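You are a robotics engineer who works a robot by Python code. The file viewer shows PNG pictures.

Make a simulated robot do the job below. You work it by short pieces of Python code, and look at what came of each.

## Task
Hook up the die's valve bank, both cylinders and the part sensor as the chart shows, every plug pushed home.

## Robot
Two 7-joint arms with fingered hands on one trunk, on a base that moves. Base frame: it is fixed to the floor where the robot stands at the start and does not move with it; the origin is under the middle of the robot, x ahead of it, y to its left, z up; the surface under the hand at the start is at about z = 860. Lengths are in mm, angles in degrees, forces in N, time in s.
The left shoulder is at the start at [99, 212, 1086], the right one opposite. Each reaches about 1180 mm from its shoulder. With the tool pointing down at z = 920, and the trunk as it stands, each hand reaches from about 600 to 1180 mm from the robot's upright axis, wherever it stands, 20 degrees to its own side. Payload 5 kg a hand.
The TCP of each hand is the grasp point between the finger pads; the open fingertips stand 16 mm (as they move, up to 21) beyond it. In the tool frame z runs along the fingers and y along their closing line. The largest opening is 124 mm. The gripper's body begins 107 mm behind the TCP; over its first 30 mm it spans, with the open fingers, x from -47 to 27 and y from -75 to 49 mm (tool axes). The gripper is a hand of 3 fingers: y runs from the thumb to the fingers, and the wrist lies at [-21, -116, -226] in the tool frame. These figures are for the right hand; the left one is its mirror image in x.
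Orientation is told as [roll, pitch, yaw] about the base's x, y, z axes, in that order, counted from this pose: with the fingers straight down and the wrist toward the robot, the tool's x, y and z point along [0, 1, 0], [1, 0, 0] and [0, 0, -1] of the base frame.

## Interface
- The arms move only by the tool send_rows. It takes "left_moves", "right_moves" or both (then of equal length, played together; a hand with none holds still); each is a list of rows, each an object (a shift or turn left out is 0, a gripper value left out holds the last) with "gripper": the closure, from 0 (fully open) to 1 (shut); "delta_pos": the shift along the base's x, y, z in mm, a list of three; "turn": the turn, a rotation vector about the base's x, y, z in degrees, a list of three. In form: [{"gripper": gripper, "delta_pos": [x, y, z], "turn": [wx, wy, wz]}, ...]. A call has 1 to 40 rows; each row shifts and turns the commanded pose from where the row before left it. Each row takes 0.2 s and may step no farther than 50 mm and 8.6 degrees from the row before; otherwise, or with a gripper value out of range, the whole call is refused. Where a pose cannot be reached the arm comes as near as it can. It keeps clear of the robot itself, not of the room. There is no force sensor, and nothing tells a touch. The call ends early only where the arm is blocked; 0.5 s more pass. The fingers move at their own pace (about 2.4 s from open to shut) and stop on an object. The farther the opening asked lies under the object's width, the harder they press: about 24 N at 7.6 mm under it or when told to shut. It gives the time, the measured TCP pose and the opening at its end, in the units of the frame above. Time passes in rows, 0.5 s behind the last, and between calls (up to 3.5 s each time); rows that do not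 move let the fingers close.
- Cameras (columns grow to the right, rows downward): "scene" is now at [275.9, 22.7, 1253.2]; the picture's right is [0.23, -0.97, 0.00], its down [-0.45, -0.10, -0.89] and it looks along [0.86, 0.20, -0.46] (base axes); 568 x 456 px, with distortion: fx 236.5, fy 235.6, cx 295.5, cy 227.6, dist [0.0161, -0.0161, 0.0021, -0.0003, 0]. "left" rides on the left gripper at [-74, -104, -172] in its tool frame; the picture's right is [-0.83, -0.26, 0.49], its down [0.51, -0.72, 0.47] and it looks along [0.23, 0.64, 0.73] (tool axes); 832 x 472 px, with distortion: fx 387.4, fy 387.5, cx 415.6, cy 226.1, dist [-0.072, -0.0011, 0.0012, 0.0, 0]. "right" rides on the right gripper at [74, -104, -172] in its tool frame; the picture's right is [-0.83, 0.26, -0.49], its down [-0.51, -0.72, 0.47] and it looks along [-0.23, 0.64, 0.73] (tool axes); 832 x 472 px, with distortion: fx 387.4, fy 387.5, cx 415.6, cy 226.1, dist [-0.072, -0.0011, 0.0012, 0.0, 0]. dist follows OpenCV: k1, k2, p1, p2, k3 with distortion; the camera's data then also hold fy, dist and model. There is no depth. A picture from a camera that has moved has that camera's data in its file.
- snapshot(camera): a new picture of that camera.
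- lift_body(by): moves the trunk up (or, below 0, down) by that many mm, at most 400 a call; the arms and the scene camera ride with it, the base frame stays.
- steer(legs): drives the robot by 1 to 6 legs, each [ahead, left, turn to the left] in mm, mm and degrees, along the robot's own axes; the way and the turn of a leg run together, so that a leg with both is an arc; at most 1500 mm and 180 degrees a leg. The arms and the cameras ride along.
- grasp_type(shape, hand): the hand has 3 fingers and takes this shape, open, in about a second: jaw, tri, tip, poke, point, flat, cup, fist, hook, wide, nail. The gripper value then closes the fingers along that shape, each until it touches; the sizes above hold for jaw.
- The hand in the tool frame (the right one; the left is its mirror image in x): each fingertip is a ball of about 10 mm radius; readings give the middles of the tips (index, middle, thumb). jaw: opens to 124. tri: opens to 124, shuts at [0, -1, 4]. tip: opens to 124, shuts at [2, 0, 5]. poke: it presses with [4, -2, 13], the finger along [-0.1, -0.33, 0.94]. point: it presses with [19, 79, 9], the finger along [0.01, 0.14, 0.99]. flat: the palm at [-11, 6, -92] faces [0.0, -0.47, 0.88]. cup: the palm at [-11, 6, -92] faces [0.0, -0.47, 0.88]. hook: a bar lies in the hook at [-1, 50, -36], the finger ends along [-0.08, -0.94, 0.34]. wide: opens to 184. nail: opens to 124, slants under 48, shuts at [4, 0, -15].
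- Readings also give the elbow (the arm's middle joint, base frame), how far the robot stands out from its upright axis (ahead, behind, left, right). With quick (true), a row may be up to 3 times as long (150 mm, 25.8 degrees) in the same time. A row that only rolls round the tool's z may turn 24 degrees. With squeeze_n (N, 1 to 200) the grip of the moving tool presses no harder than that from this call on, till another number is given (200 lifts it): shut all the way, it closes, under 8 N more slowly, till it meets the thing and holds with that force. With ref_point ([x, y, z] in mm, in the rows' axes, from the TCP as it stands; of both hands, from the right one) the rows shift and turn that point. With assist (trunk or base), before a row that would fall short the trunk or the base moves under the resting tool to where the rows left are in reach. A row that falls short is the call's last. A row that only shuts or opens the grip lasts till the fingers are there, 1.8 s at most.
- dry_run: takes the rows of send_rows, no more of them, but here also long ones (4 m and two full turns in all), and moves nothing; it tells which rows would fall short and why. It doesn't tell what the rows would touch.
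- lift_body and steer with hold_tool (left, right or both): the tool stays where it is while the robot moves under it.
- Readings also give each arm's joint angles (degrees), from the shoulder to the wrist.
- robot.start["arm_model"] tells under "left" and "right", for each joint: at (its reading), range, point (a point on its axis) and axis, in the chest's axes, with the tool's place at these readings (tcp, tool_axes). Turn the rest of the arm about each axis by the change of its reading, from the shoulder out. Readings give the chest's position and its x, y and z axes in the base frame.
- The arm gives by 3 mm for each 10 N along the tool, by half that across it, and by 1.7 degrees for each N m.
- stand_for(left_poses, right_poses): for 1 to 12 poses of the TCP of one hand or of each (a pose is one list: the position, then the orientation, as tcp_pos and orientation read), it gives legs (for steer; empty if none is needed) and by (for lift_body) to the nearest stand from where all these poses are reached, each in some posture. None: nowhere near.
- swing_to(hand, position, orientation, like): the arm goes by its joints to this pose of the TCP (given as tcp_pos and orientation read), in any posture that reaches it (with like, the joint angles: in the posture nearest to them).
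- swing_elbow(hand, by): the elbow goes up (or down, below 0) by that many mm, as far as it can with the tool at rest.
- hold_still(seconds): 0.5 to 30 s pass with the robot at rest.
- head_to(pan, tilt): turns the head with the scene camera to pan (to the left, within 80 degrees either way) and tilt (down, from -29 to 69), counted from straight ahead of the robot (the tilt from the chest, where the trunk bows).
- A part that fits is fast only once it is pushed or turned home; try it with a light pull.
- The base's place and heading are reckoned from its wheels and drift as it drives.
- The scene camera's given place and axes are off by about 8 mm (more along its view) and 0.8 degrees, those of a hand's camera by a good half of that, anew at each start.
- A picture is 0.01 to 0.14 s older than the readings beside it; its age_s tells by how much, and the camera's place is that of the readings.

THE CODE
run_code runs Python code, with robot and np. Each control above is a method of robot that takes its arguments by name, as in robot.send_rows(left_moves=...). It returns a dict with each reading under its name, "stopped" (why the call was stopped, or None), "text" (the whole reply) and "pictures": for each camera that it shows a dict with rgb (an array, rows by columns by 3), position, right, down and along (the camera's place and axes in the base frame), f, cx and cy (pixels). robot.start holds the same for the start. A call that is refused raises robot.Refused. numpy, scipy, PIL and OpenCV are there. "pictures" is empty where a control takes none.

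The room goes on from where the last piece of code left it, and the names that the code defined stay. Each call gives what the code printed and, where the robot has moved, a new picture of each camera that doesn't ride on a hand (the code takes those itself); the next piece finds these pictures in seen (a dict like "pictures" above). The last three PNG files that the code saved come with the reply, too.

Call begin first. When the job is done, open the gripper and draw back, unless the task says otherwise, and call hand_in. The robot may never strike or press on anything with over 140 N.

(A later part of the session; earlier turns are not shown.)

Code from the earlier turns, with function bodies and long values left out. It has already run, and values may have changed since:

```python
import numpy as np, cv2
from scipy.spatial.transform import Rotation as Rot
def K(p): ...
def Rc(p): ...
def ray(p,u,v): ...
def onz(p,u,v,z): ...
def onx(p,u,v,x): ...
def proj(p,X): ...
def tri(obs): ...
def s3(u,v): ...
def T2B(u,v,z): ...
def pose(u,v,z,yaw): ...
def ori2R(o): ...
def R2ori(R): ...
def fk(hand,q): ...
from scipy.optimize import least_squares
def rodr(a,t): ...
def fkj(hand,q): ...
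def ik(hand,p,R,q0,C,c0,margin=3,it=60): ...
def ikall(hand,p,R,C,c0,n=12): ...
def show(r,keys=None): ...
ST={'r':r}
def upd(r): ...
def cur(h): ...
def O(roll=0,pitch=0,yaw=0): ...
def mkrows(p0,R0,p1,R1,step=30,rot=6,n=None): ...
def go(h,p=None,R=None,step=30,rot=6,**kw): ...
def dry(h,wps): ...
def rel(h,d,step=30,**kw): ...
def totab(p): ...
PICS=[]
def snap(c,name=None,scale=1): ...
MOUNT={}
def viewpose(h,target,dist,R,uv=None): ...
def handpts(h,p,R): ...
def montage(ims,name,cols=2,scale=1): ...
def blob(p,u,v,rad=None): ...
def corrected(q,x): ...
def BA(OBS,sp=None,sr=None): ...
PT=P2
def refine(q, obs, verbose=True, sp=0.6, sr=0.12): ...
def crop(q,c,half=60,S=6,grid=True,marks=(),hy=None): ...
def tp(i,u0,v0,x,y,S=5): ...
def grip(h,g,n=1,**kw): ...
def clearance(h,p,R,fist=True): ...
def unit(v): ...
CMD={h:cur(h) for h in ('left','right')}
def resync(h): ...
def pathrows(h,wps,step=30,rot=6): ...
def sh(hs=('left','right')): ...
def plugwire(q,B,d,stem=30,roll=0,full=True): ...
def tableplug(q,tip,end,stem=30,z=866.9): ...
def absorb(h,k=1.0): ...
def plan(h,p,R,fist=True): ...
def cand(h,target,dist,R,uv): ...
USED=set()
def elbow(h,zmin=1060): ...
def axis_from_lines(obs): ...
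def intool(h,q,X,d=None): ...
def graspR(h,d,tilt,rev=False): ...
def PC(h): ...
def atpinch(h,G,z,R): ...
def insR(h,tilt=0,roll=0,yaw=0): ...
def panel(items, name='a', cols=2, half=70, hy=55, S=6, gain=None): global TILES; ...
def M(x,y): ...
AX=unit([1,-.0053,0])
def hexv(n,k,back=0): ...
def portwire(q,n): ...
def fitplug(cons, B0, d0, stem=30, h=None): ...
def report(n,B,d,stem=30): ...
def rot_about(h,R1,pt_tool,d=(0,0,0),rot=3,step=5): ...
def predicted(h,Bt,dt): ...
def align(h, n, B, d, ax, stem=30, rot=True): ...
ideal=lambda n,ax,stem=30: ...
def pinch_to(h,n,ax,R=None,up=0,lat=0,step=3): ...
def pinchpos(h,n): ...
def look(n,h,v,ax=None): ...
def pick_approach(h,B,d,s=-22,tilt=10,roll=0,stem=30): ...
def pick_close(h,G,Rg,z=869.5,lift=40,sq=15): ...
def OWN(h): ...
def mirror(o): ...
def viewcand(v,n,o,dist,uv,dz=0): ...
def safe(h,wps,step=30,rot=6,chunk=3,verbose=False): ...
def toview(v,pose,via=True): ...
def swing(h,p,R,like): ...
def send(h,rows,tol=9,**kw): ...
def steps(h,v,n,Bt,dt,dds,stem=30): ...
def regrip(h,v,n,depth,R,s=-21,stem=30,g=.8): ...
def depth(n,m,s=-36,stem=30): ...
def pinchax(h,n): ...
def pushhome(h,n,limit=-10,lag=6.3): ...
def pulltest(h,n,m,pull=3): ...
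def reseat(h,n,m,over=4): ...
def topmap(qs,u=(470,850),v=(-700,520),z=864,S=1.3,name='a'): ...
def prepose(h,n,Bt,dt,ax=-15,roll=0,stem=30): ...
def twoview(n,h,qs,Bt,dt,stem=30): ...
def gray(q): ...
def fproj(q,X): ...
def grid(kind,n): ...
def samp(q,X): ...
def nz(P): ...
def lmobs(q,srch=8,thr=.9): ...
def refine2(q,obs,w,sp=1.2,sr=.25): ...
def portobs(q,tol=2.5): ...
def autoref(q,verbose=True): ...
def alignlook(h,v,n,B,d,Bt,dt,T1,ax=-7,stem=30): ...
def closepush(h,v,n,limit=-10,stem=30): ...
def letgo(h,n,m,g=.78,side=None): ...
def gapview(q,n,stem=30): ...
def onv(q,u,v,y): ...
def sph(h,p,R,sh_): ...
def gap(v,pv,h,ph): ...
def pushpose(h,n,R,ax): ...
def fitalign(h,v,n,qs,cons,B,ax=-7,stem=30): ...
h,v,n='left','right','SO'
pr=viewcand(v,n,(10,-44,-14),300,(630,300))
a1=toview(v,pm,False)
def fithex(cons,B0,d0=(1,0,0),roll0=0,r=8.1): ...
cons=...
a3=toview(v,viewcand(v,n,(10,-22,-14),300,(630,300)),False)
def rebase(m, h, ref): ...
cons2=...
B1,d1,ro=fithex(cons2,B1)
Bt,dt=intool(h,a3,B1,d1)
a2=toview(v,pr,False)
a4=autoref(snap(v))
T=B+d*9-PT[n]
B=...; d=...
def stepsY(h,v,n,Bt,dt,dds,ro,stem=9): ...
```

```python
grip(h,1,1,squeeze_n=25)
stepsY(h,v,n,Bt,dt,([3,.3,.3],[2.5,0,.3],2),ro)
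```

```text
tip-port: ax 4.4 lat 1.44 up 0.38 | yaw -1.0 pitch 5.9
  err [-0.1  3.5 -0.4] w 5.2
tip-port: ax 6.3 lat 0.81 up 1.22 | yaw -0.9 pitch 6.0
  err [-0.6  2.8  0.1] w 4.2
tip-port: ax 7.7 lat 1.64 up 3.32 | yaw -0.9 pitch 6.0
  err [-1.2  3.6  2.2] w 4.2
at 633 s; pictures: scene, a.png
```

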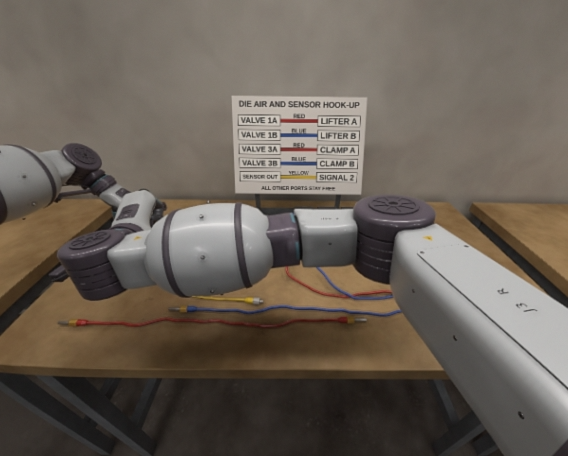

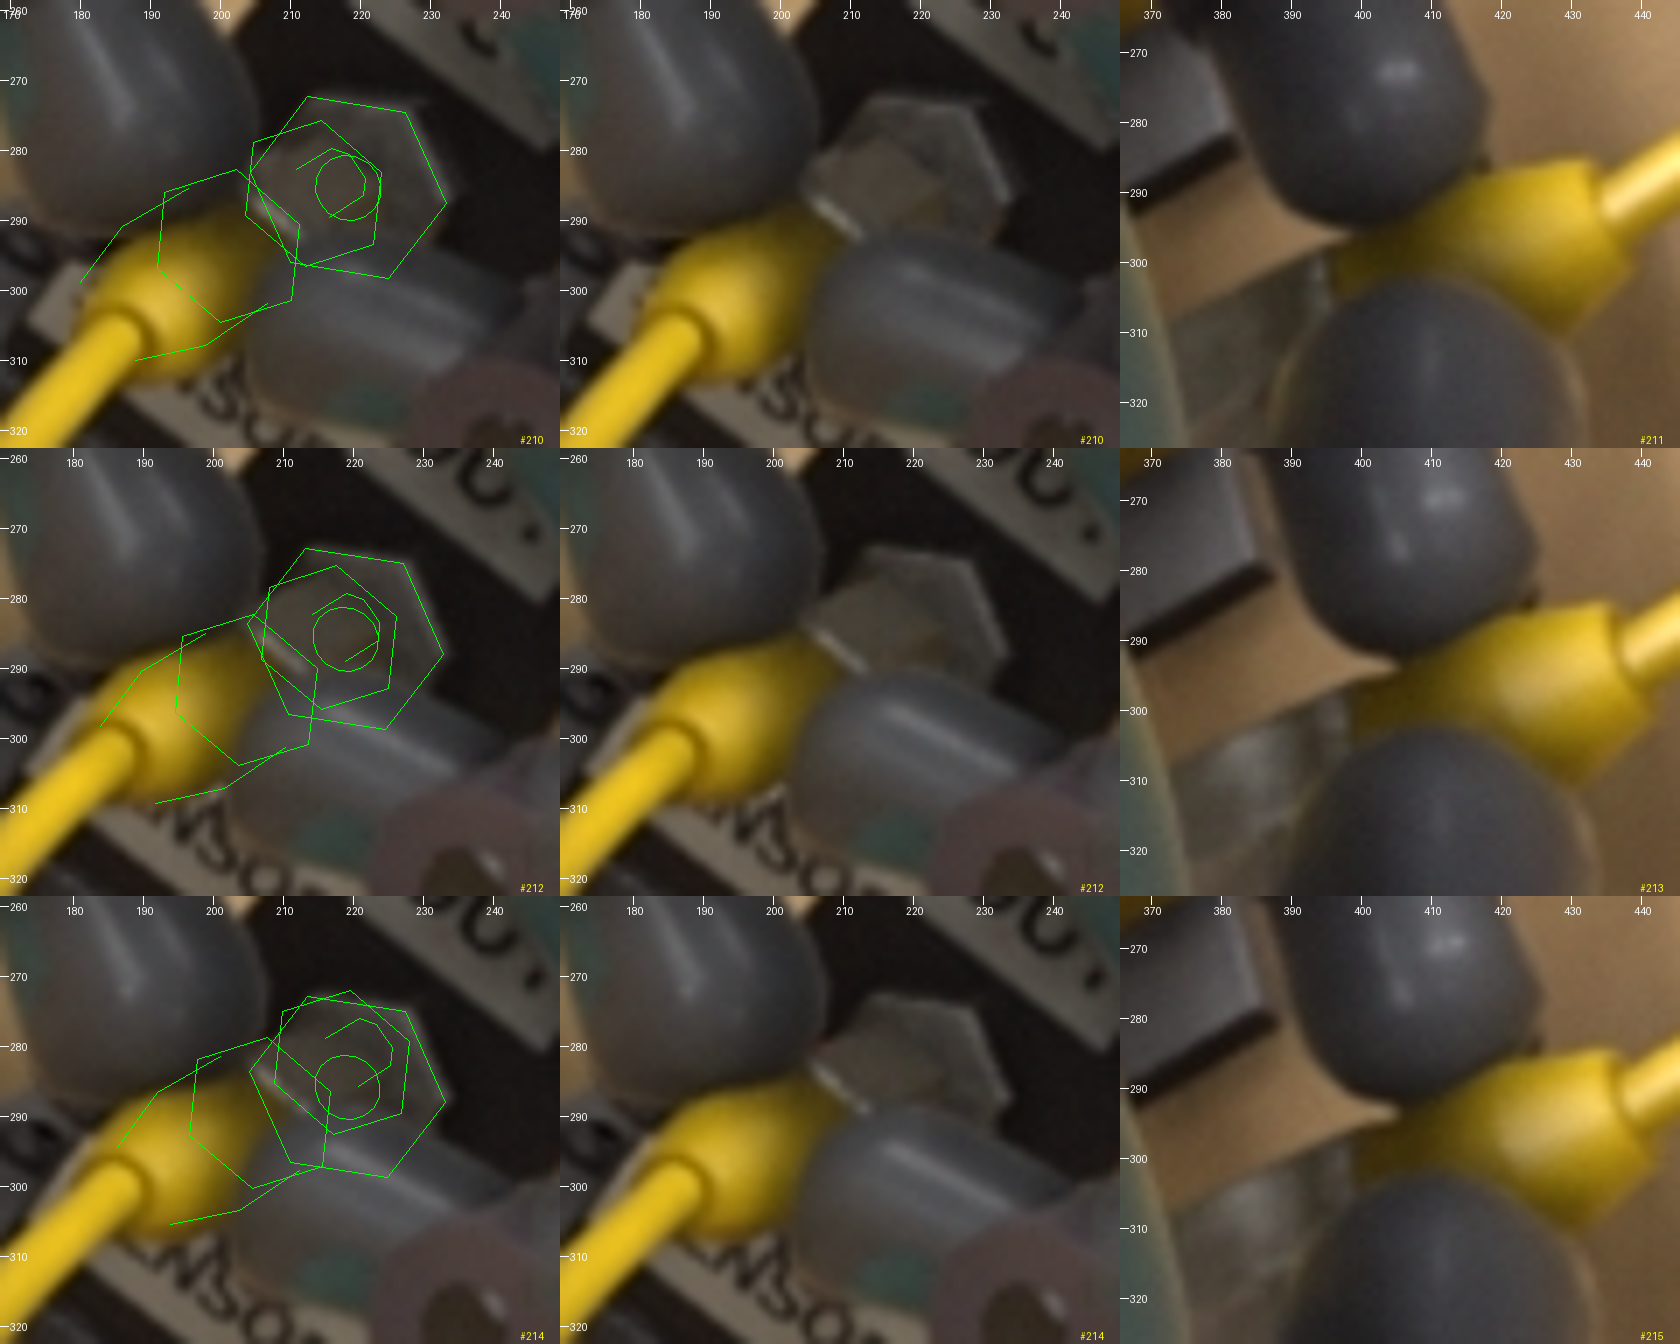

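```python
def depthY(n,cl,stem=9,r=8.15):
    # pin tip region held on the bore's axis; unknown: depth, yaw, pitch, roll
    def geo(x):
        d=unit([1,x[1],x[2]]);e1=unit(np.cross([0,0,1],d));return PT[n]+d*(x[0]-stem),d,e1,np.cross(d,e1)
    def f(x):
        B,d,e1,e2=geo(x);res=[]
        for k,(q,u,v) in cl:
            X=B+d*k if not isinstance(k,tuple) else B+d*k[0]+r*(e1*np.cos(np.radians(k[1]+x[3]))+e2*np.sin(np.radians(k[1]+x[3])))
            res+=list(proj(q,X)-[u,v])
        return np.r_[res,x[1:3]*2,(x[3]-3)*.03]
    s=least_squares(f,[5,0,0,3]);print('gap %.1f yaw %.1f pitch %.1f roll %.1f'%(stem-s.x[0],np.degrees(s.x[1]),np.degrees(s.x[2]),s.x[3]),s.fun.round(1).tolist())
depthY(n,[((-16,60),M(808,1063)),((-16,120),M(868,1112)),((0,120),M(945,1075)),(-36,M(678,1190))])
depthY(n,[((-16,60),M(806,622)),((-16,120),M(866,671)),((0,120),M(945,630)),(-36,M(672,752))])
depthY(n,[((-16,60),M(803,190)),((-16,120),M(862,238)),((0,120),M(946,195)),((0,60),M(885,140)),(-36,M(676,340))])
print(ST['r']['left_fingertips'])
q=PICS[214];panel([(q,PT[n]+[-15,-10,25])],half=130,hy=100,S=5,cols=1)
```

```text
gap 6.8 yaw -3.7 pitch 0.0 roll 1.6 [-0.4, -0.7, 0.1, 0.1, 0.2, 0.3, 0.1, 0.2, -0.1, 0.0, -0.0]
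gap 6.2 yaw -3.5 pitch 1.8 roll 3.2 [-0.3, -0.9, 0.0, 0.2, 0.2, 0.3, 0.1, 0.3, -0.1, 0.1, 0.0]
gap 7.7 yaw -0.3 pitch 4.3 roll 4.9 [-0.1, -0.5, 0.6, 0.8, -0.3, -0.4, -0.2, -0.3, -0.1, -0.0, -0.0, 0.2, 0.1]
[[-10.9, 12.1, -13.3], [12.7, -2.6, -72.5], [-5.5, -16.1, -15.9]]
at 633 s; pictures: a.png
```

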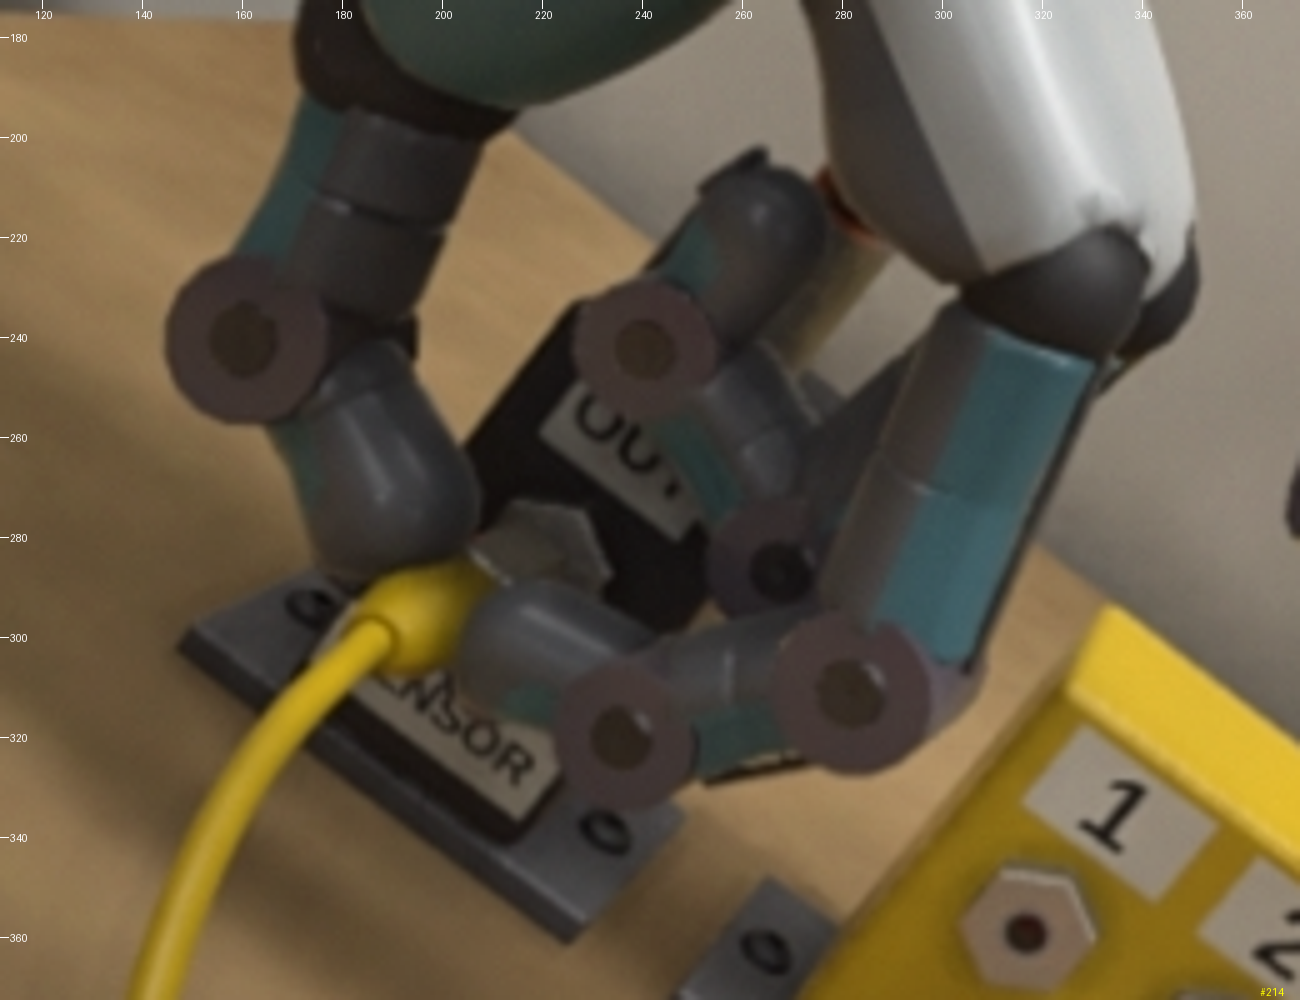

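```python
grip(h,1,1,squeeze_n=200)
stepsY(h,v,n,Bt,dt,([1.5,-1,0],[2,0,0],[2,0,0]),ro);print(ST['r']['left_fingertips'])
```

```text
tip-port: ax 7.4 lat 1.95 up 3.37 | yaw -0.9 pitch 6.1
  err [-3.   4.9  2.2] w 4.2
tip-port: ax 9.2 lat 0.27 up 2.57 | yaw -0.9 pitch 6.1
  err [-3.2  3.2  1.4] w 4.5
tip-port: ax 9.5 lat 0.23 up 2.55 | yaw -1.2 pitch 6.5
  err [-4.9  3.4  1.2] w 4.5
[[-10.9, 12.1, -13.3], [12.7, -2.6, -72.5], [-5.7, -15.7, -16.1]]
at 635 s; pictures: scene, a.png
```

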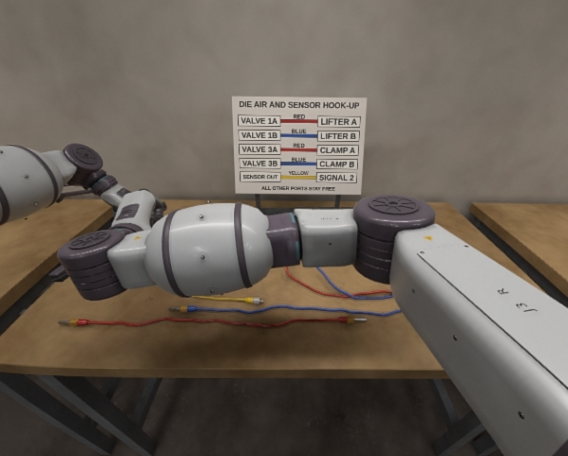

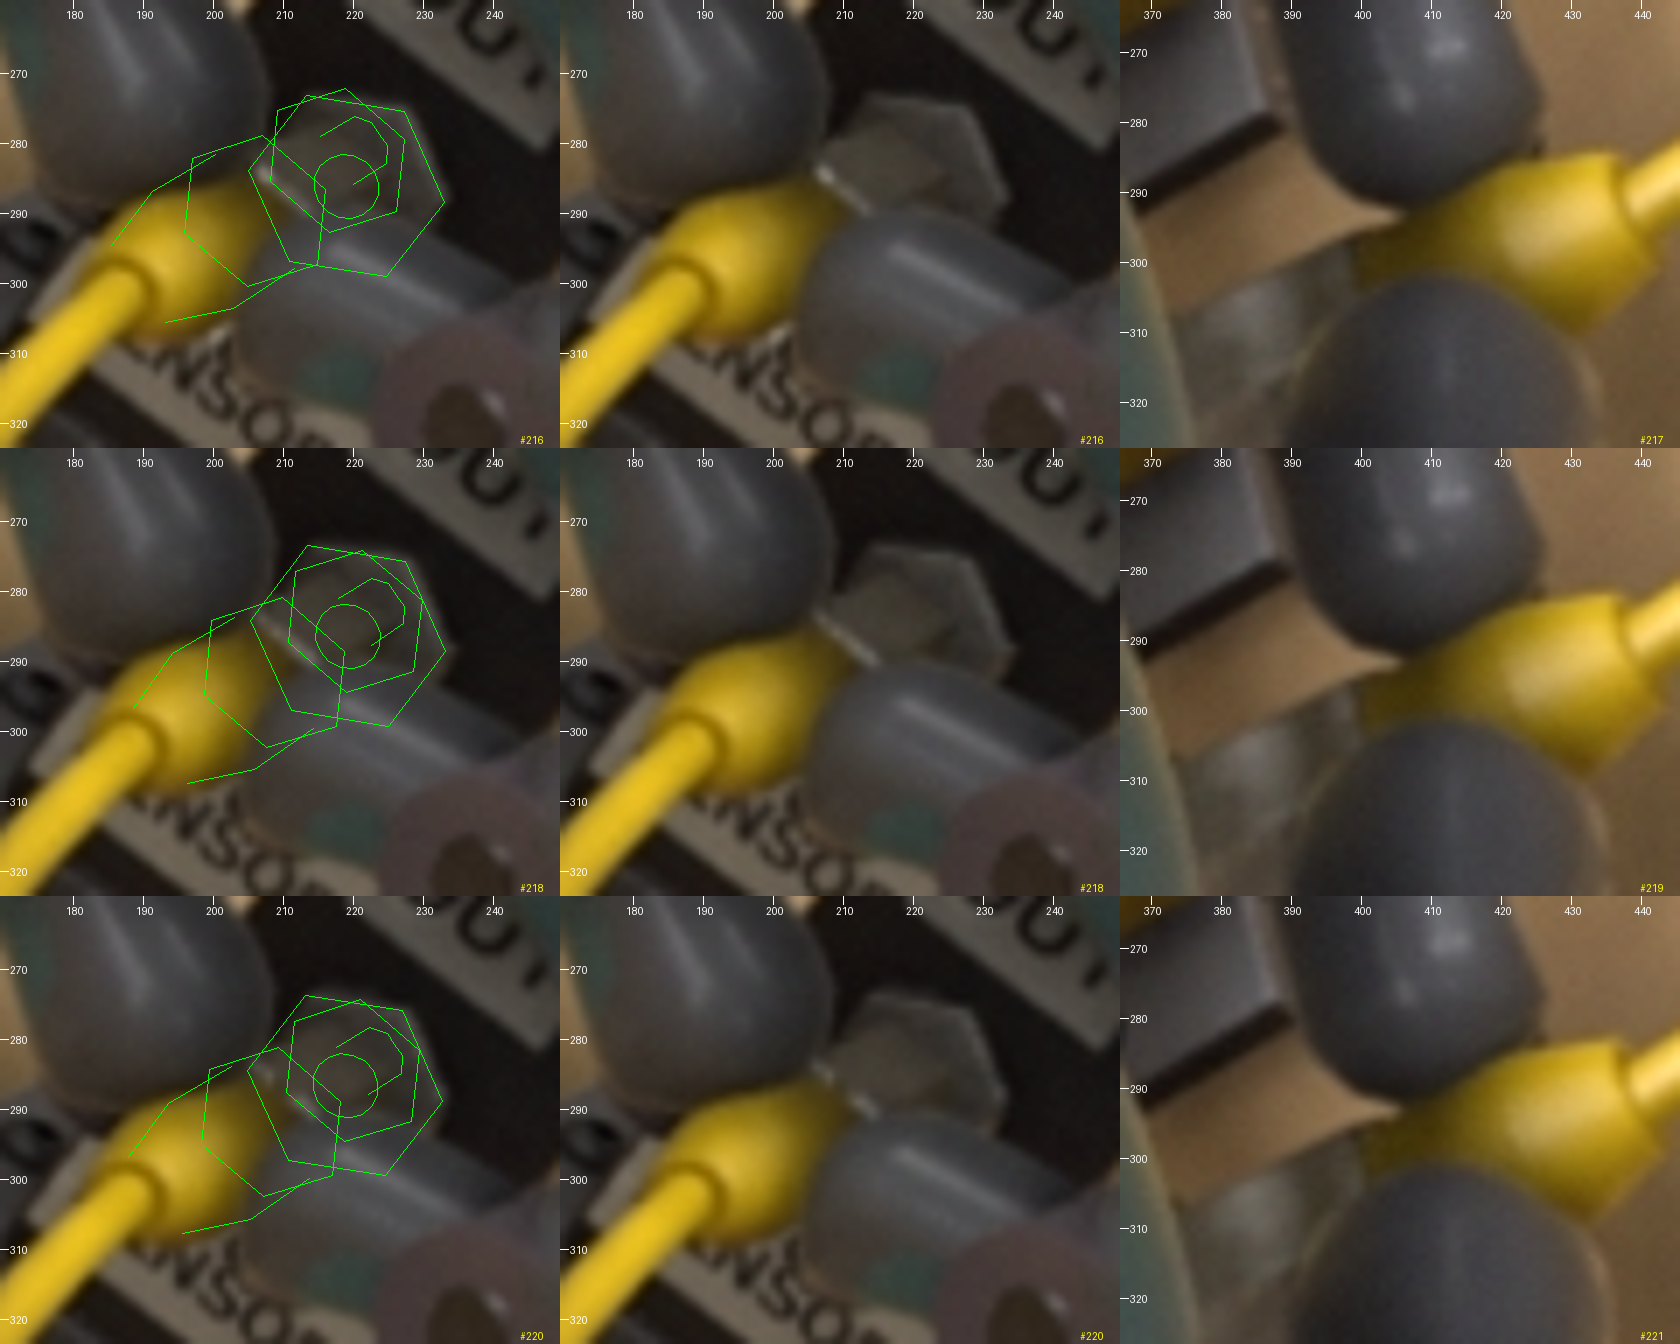

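```python
cl=[((-16,60),M(815,1066)),((-16,120),M(876,1115)),((0,120),M(948,1075)),(-36,M(686,1196))]
depthY(n,cl)
rel(h,[-8,0,0],step=2);sh(h);print(ST['r']['left_fingertips'])
a5=autoref(snap(v));b5=refine(snap(h),[])
for o,dist,uv in (((0,-60,-45),300,(620,300)),((0,-60,-60),300,(620,300)),((-10,-58,-50),300,(620,350)),((0,-50,-70),320,(620,350)),((0,-65,-45),330,(620,380)),((-10,-20,-80),330,(620,300))):
    pv=viewcand(v,n,o,dist,uv);print(gap(v,pv,h,CMD[h]),plan(v,*pv)[2].round(0))
panel([(a5,PT[n]-[15,0,0],portwire(a5,n)),(a5,PT[n]-[15,0,0]),(b5,OWN(h))],half=40,hy=32,S=7,cols=3)
```

```text
gap 5.7 yaw -2.6 pitch 0.8 roll 3.2 [-0.4, -0.8, -0.2, 0.2, 0.3, 0.3, 0.2, 0.2, -0.1, 0.0, 0.0]
left [813.8 256.9 901.7] [  0.1  -0.2 -90.6] err [1.7 4.5 1.8] [-0.2 -0.1 -0.3] w 5.1 elb [ 396.  396. 1184.] q567 [131.5, -79.1, -88.8]
[[-9.4, 11.1, -14.1], [12.7, -2.6, -72.5], [-5.0, -15.9, -16.6]]
pic 222 lm 57 ['S1', 'S2', 'S3'] corr [0.77, -0.07, -1.41, -0.16, 0.1, 0.04]
[  0. -60.  45.] tcp [818.1 120.  973.6] az/el [50.6 11.3] clr [ 61.2  16.8 129.3] ik 0 [ 525. -492. 1056.]
50 [104.  17. -94.  93. -40. -36. 114.]
[  0. -60.  60.] tcp [853.3 126.9 973.6] az/el [65.6 11.3] clr [ 61.2 -22.   93. ] ik 0 [ 482. -457.  944.]
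53 [ 87.  13. -65.  80. -58.   3. 113.]
[ 10. -58.  50.] tcp [846.3 137.5 994.6] az/el [62.5 17.9] clr [ 87.2   0.1 106.3] ik 0 [ 508. -471.  998.]
49 [ 95.  15. -75.  82. -41.  -6. 110.]
[  0. -50.  70.] tcp [ 861.3  146.7 1022.9] az/el [72.4 26.6] clr [144.3  34.3  99.2] ik 0 [ 546. -457. 1110.]
59 [110.  13. -88.  73.  -8.  10.  88.]
[  0. -65.  45.] tcp [ 779.1  119.7 1015.7] az/el [45.3 14.6] clr [ 81.   65.4 181. ] ik 0 [ 527. -504. 1071.]
79 [106.  19. -95. 100. -42. -42. 115.]
[ 10. -20.  80.] tcp [ 929.2  195.7 1021. ] az/el [102.9  48.5] clr [162.9  55.3  20. ] ik 35 [ 527. -213. 1224.]
63 [ 128.  -18. -144.   18.   24.   59.  111.]
at 636 s; pictures: scene, a.png
```

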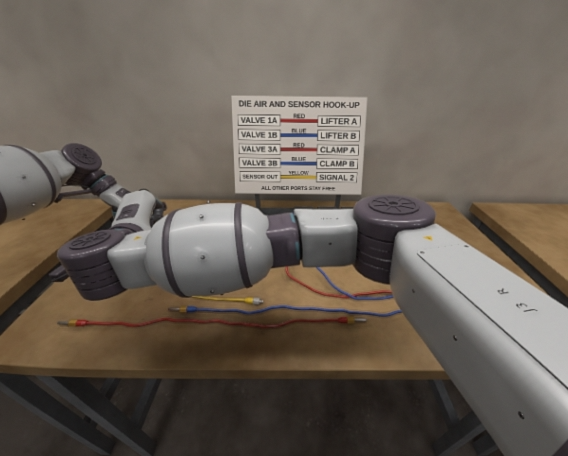

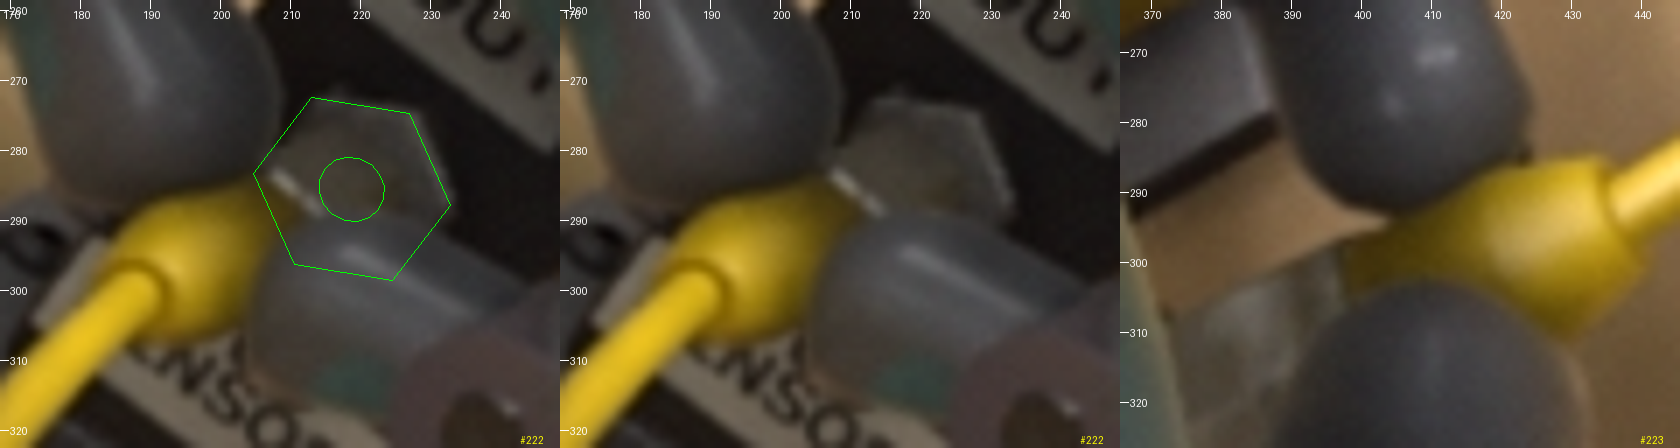

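```python
def findview(v,T,az,el,dist,other=None,n=4000,top=3,minclr=20,seed=0):
    # az: direction of view from +u toward +v
    dvec=np.array([np.cos(np.radians(el))*np.cos(np.radians(az)),np.cos(np.radians(el))*np.sin(np.radians(az)),-np.sin(np.radians(el))])
    cam=np.array(T)-dist*dvec;t,Rm=MOUNT[v];g=np.random.default_rng(seed);out=[]
    R0=CMD[v][1];cs=[]
    for k in range(n):
        uu,vv=g.uniform(70,330),g.uniform(70,410)
        if v=='left':uu=831-uu
        dc=unit([(uu-415.6)/387.4,(vv-226.1)/387.4,1]);dtl=Rm@dc
        Ra=Rot.align_vectors([dvec],[dtl])[0].as_matrix();R=Rot.from_rotvec(dvec*g.uniform(-np.pi,np.pi)).as_matrix()@Ra
        ang=np.degrees(Rot.from_matrix(R@R0.T).magnitude())
        if ang>75:continue
        p=cam-R@t;c=clearance(v,p,R).min()
        if c<minclr:continue
        gp=gap(v,(p,R),*other) if other else 99
        if gp<20:continue
        cs.append((ang,p,R,c,gp,(round(uu),round(vv))))
    cs.sort(key=lambda x:x[0])
    for ang,p,R,c,gp,uv in cs[:60]:
        e,elb,q=plan(v,p,R)
        if e>1 or q[5]>-22 or q[5]<-108 or elb[2]<1050:continue
        out.append((ang-.2*min(c,50)-.2*min(gp,50),p,R,c,gp,uv,q,elb))
    out.sort(key=lambda x:x[0])
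    for o in out[:top]:print(o[1].round(0),R2ori(o[2]).round(0),'clr %d gap %d'%o[3:5],o[5],o[6].round(0),o[7].round(0))
    if not out:print('none',len(cs))
    return [(o[1],o[2]) for o in out[:top]]
for az,el in ((70,17),(65,14),(78,20)):
    print(az,el);c=findview(v,PT[n]-[3,0,0],az,el,330,(h,CMD[h]))
```

```text
70 17
[ 916.   52. 1017.] [-39. -45.  75.] clr 27 gap 127 (81, 105) [116.  20. -98.  86. -25. -23.  87.] [ 539. -512. 1149.]
[ 913.   57. 1022.] [-42. -44.  79.] clr 31 gap 123 (91, 106) [116.  20. -98.  86. -27. -22.  86.] [ 539. -510. 1152.]
[ 907.   62. 1047.] [-54. -42.  89.] clr 53 gap 123 (73, 95) [ 118.   20. -100.   88.  -36.  -25.   89.] [ 540. -511. 1164.]
65 14
[ 890.   52. 1015.] [-37. -52.  73.] clr 20 gap 121 (78, 161) [112.  21. -97.  91. -36. -30.  98.] [ 532. -524. 1124.]
[ 887.   55. 1025.] [-42. -52.  78.] clr 28 gap 120 (72, 160) [113.  21. -98.  91. -40. -30.  99.] [ 533. -524. 1131.]
[ 888.   48. 1036.] [-54. -46.  83.] clr 39 gap 125 (73, 95) [ 119.   20. -104.   93.  -34.  -36.   90.] [ 539. -517. 1172.]
78 20
none 133
at 636 s; pictures: none, as the robot has not moved
```

```python
def checkpath(v,wps,other=None):
    p,R=CMD[v];cl=[];gp=[]
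    for p1,R1 in wps:
        p1=np.array(p1,float);w=Rot.from_matrix(R1@R.T).as_rotvec()
        for t in np.linspace(0,1,9)[1:]:
            pp=p+(p1-p)*t;RR=Rot.from_rotvec(w*t).as_matrix()@R;cl.append(clearance(v,pp,RR).min());gp.append(gap(v,(pp,RR),*other) if other else 99)
        p,R=p1,R1
    print('path clr %.0f gap %.0f'%(min(cl),min(gp)));return min(min(cl),min(gp))
c=findview(v,PT[n]-[3,0,0],70,17,330,(h,CMD[h]));ps=c[2]
Rmid=Rot.from_rotvec(.5*Rot.from_matrix(ps[1]@CMD[v][1].T).as_rotvec()).as_matrix()@CMD[v][1]
wps=[((820,70,1045),Rmid),ps]
if checkpath(v,wps,(h,CMD[h]))>25:
    dry(v,wps);safe(v,wps,verbose=True);upd(robot.hold_still(seconds=.5));a6=autoref(snap(v,'b',1.5));sh()
    panel([(a6,PT[n]-[10,0,0],portwire(a6,n)+plugwire(a6,*ideal(n,3.5,9),9)),(a6,PT[n]-[10,0,0])],half=55,hy=45,S=7)
```

```text
[ 916.   52. 1017.] [-39. -45.  75.] clr 27 gap 127 (81, 105) [116.  20. -98.  86. -25. -23.  87.] [ 539. -512. 1149.]
[ 913.   57. 1022.] [-42. -44.  79.] clr 31 gap 123 (91, 106) [116.  20. -98.  86. -27. -22.  86.] [ 539. -510. 1152.]
[ 907.   62. 1047.] [-54. -42.  89.] clr 53 gap 123 (73, 95) [ 118.   20. -100.   88.  -36.  -25.   89.] [ 540. -511. 1164.]
path clr 53 gap 50
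every row is in reach
right fingertips at the last pose, as now bent (base frame): [[798.0, 282.0, 1066.0], [814.0, 271.0, 1078.0], [811.0, 335.0, 1053.0]]
elbow z [1149, 1181, 1179, 1163]
pic 224 lm 24 ['S1', 'S2', 'S3'] corr [-0.89, 0.78, -0.19, 0.07, -0.0, 0.19]
left [812.  253.8 900.3] [ -0.3  -0.2 -90.6] err [-0.1  1.4  0.4] [-0.2  0.3 -0.3] w 4.0 elb [ 399.  399. 1193.] q567 [133.5, -78.3, -89.7]
right [ 906.7   62.6 1046. ] [-54.5 -42.4  88.8] err [-0.1  0.9 -1. ] [ 0.1 -0.3 -0.1] w 0.0 elb [ 539. -507. 1161.] q567 [-37.8, -25.0, 89.1]
at 641 s; pictures: scene, b.png, a.png
```

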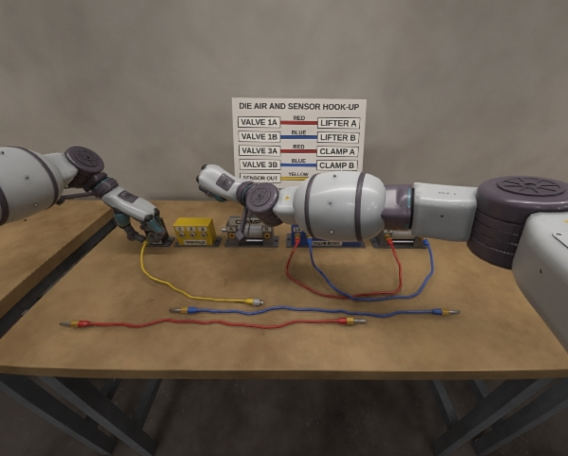

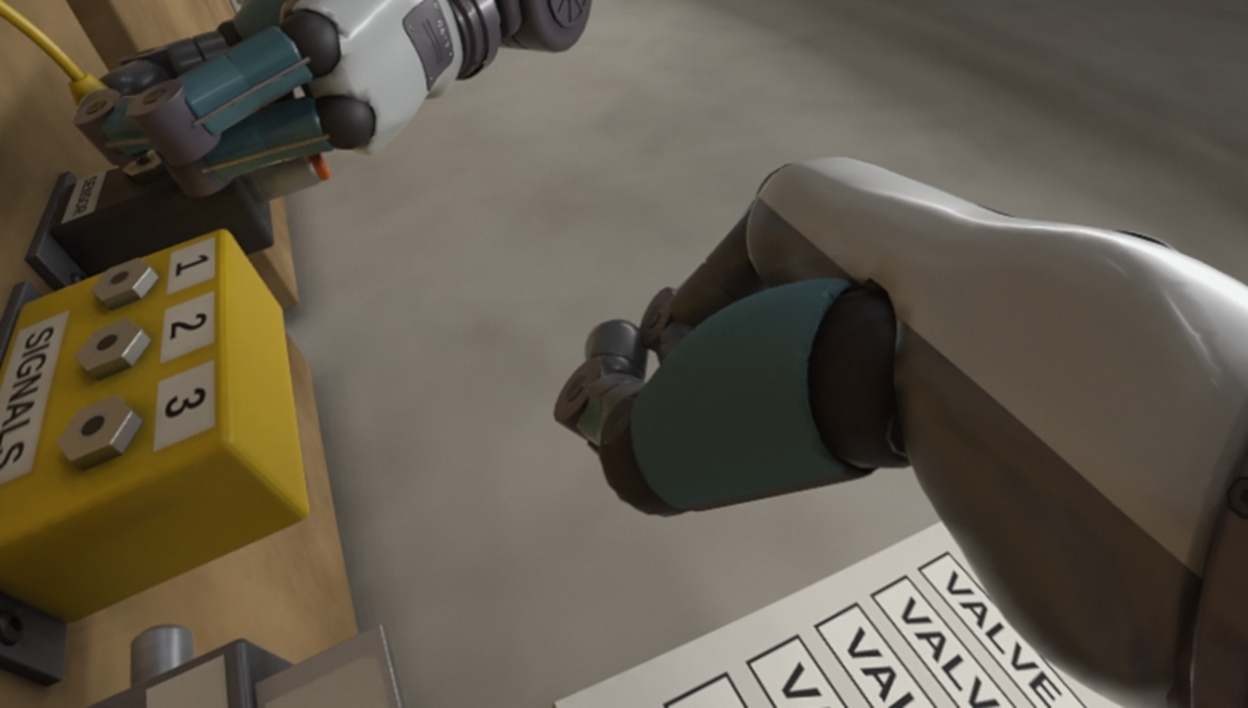

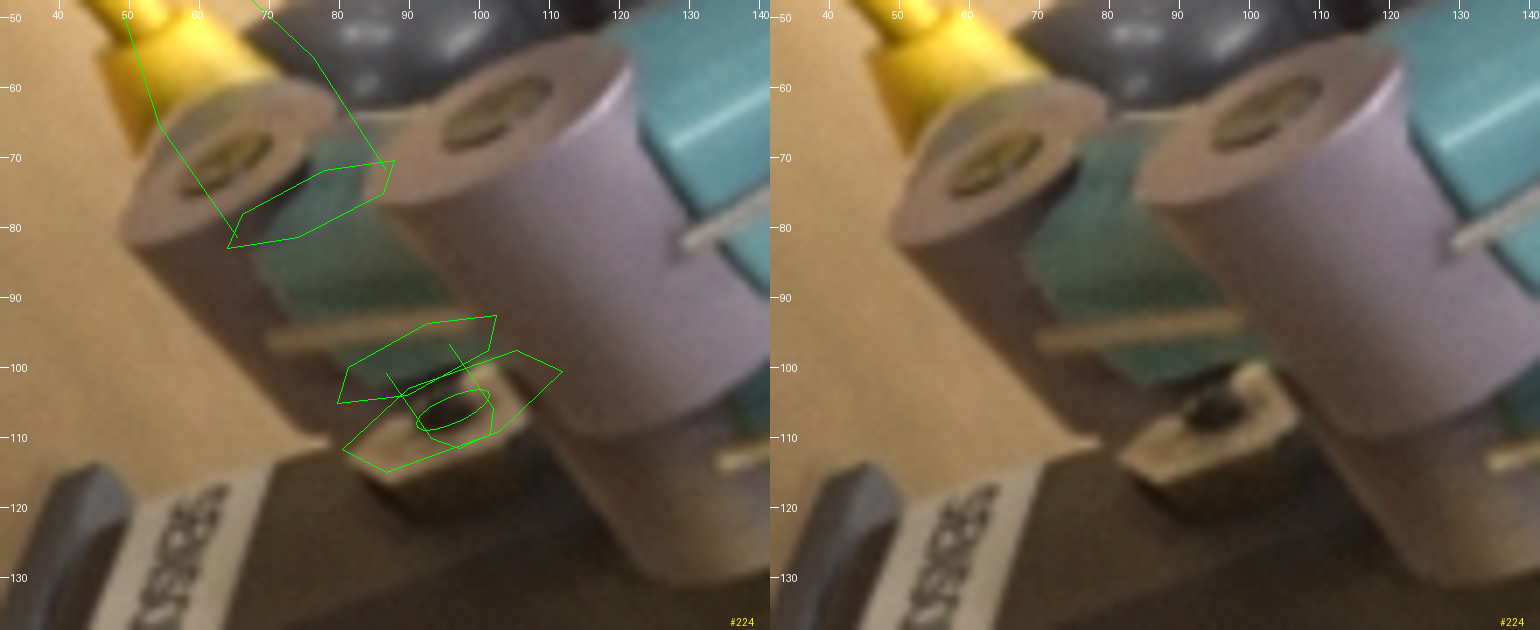

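```python
grip(h,1,1,squeeze_n=12)
gp=np.array([-7.5,-2.3,-7.])
L=[]
for t in (8,16,24):
    rot_about(h,insR(h,t),gp,d=[.7,0,0],rot=2)
    a=autoref(snap(v),False);b=refine(snap(h),[]);p,R=cur(h);print(t,p+R@gp-PT[n],ST['r']['left_fingertips'],ST['r']['left_gripper_width']);sh(h)
    L+=[(a,PT[n]-[12,0,0],portwire(a,n)+plugwire(a,*ideal(n,3.5,9),9)),(a,PT[n]-[12,0,0]),(b,OWN(h))]
panel(L,half=46,hy=42,S=6,cols=3)
```

```text
8 [-26.8   0.2  -2.9] [[-6.2, 11.7, -14.3], [12.7, -2.6, -72.5], [-4.0, -16.6, -15.6]] 4.6
left [813.9 255.  900.3] [  7.4   0.1 -90.3] err [ 0.2  2.6 -0.7] [ 0.1  0.6 -0.3] w 4.6 elb [ 371.  420. 1190.] q567 [130.9, -70.4, -90.9]
16 [-25.9  -0.   -3.3] [[-6.2, 11.7, -14.3], [12.7, -2.6, -72.5], [-3.9, -16.8, -14.4]] 5.1
left [815.6 254.8 901.2] [ 15.8   0.  -90.4] err [ 0.5  2.3 -1.1] [ 0.   0.2 -0.4] w 5.1 elb [ 339.  442. 1188.] q567 [128.9, -62.5, -93.8]
24 [-26.2   0.8  -5.4] [[-6.0, 12.5, -13.5], [12.7, -2.6, -72.5], [-3.9, -16.8, -14.4]] 5.2
left [815.9 255.6 900.4] [ 23.6   0.1 -90. ] err [-0.5  3.2 -3.2] [0.1 0.4 0. ] w 5.2 elb [ 313.  457. 1181.] q567 [127.0, -54.8, -96.6]
at 646 s; pictures: scene, a.png
```

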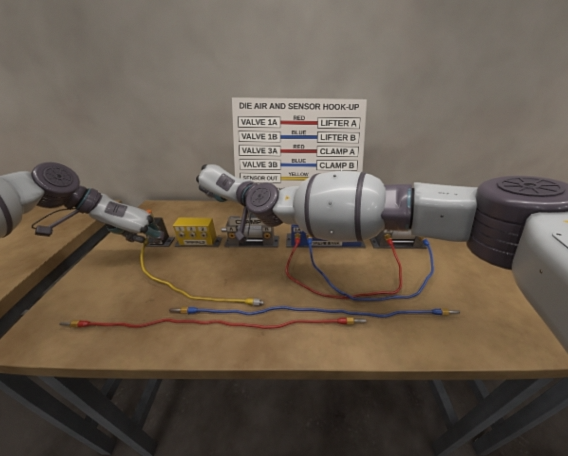

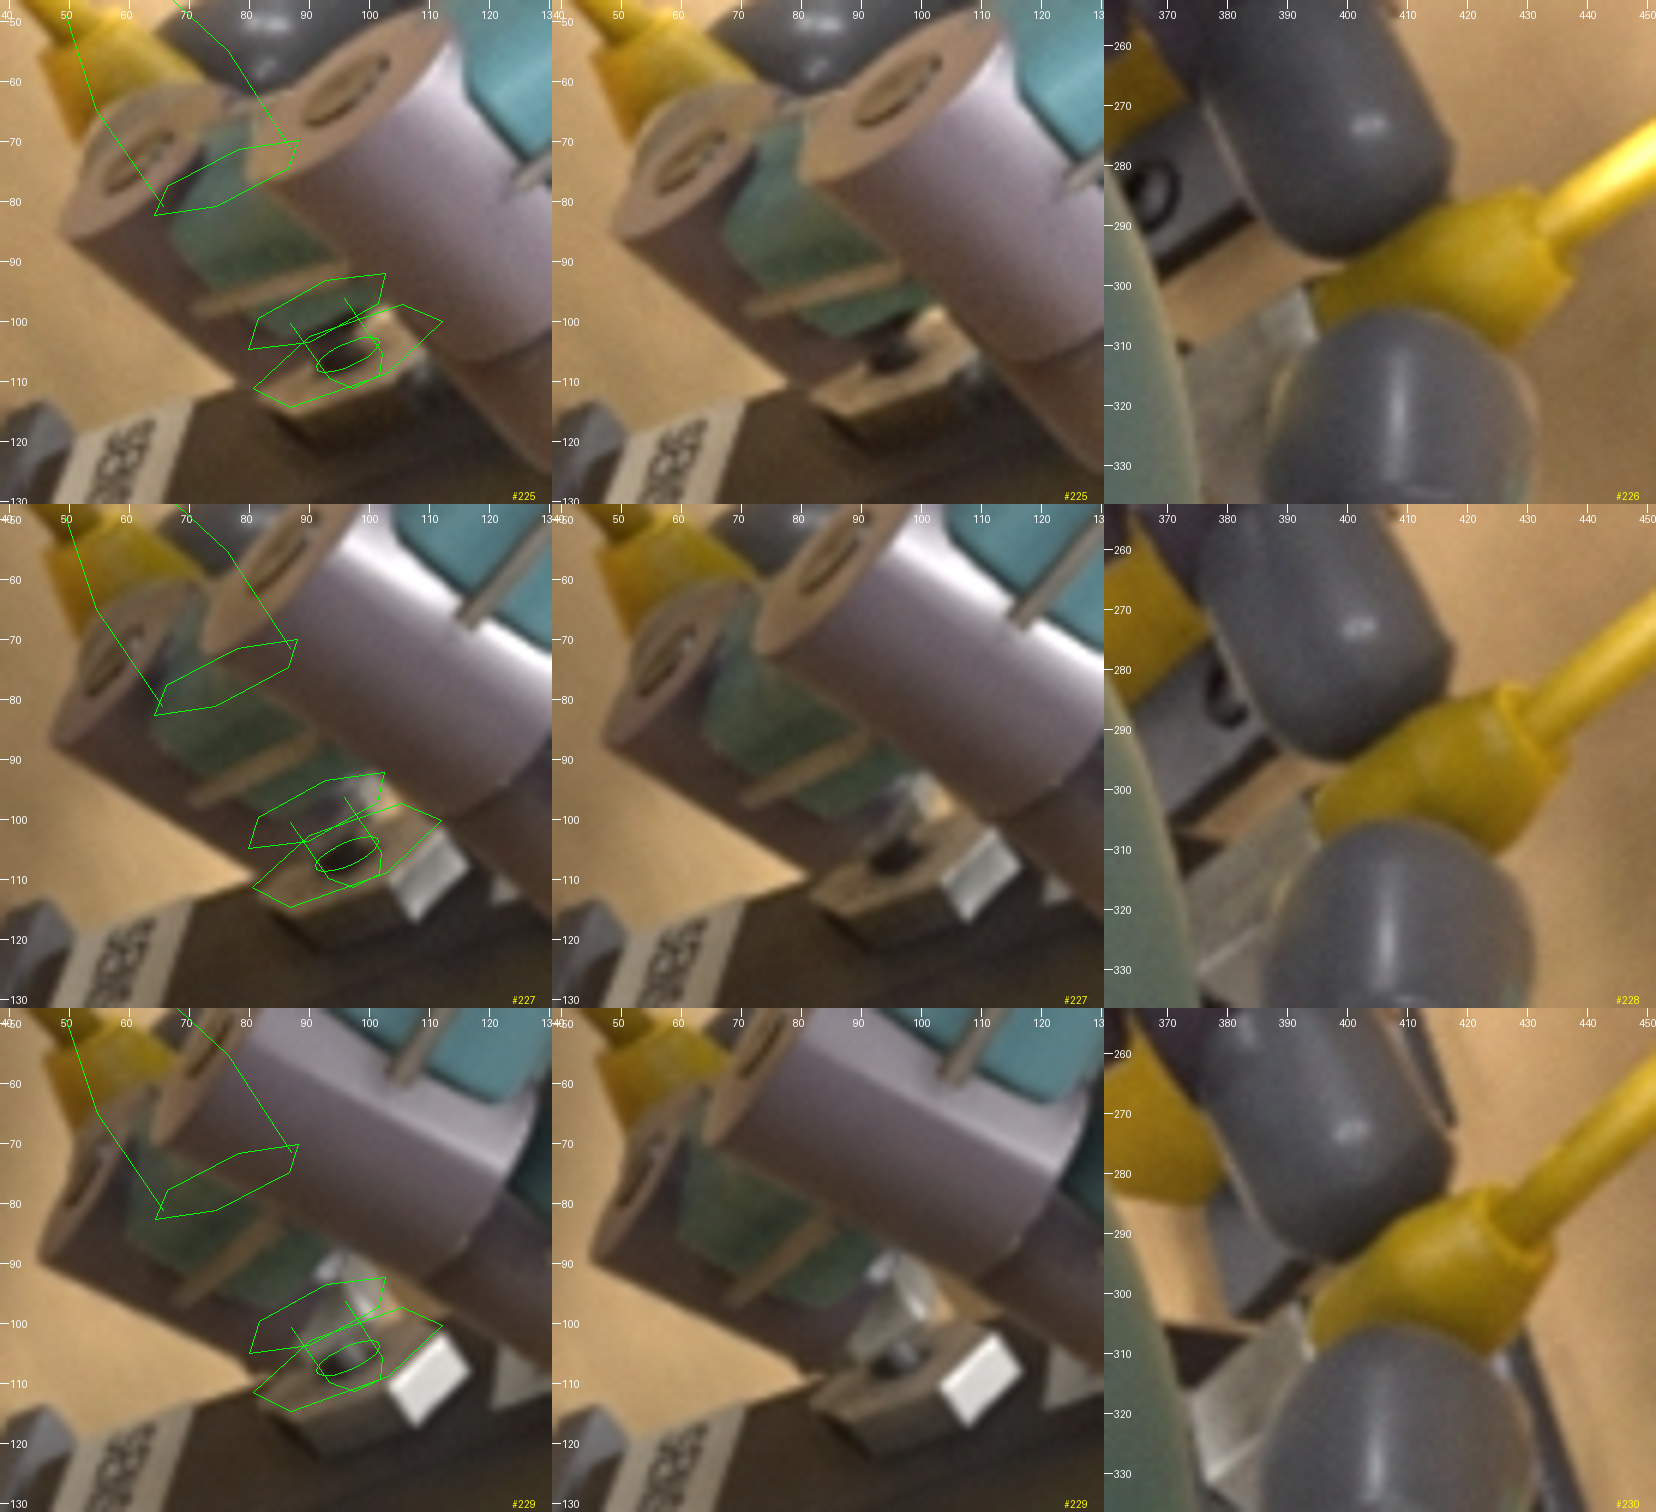

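```python
rel(h,[0,-.5,2.5],step=1.5);grip(h,1,1,squeeze_n=200)
def sidepush(h,v,n,dds,gp,stem=9):
    L=[]
    for dd in dds:
        if np.ndim(dd)==0:dd=AX*dd
        if np.linalg.norm(dd)>0:rel(h,dd,step=1.5,tol=12)
        a=autoref(snap(v),False);b=refine(snap(h),[]);p,R=cur(h);print(p+R@gp-PT[n],'err',p-CMD[h][0],ST['r'][h+'_fingertips'],ST['r'][h+'_gripper_width'])
        L+=[(a,PT[n]-[12,0,0],portwire(a,n)+plugwire(a,*ideal(n,stem,stem),stem)),(a,PT[n]-[12,0,0]),(b,OWN(h))]
    panel(L,half=46,hy=42,S=6,cols=3)
sidepush(h,v,n,(3,3,3),gp)
```

```text
[-26.3  -0.8  -1.2] err [-3.6  2.1 -1.5] [[-6.0, 12.1, -13.4], [13.3, -2.9, -71.4], [-2.6, -16.8, -14.6]] 4.8
[-21.2  -0.2  -2.2] err [-1.5  2.7 -2.5] [[-6.0, 12.1, -13.4], [13.3, -2.9, -71.4], [-2.6, -16.8, -14.6]] 4.8
[-21.3  -0.4  -2.9] err [-4.7  2.5 -3.2] [[-6.1, 11.1, -13.8], [13.3, -2.9, -71.4], [-2.6, -16.8, -14.6]] 4.8
at 649 s; pictures: scene, a.png
```

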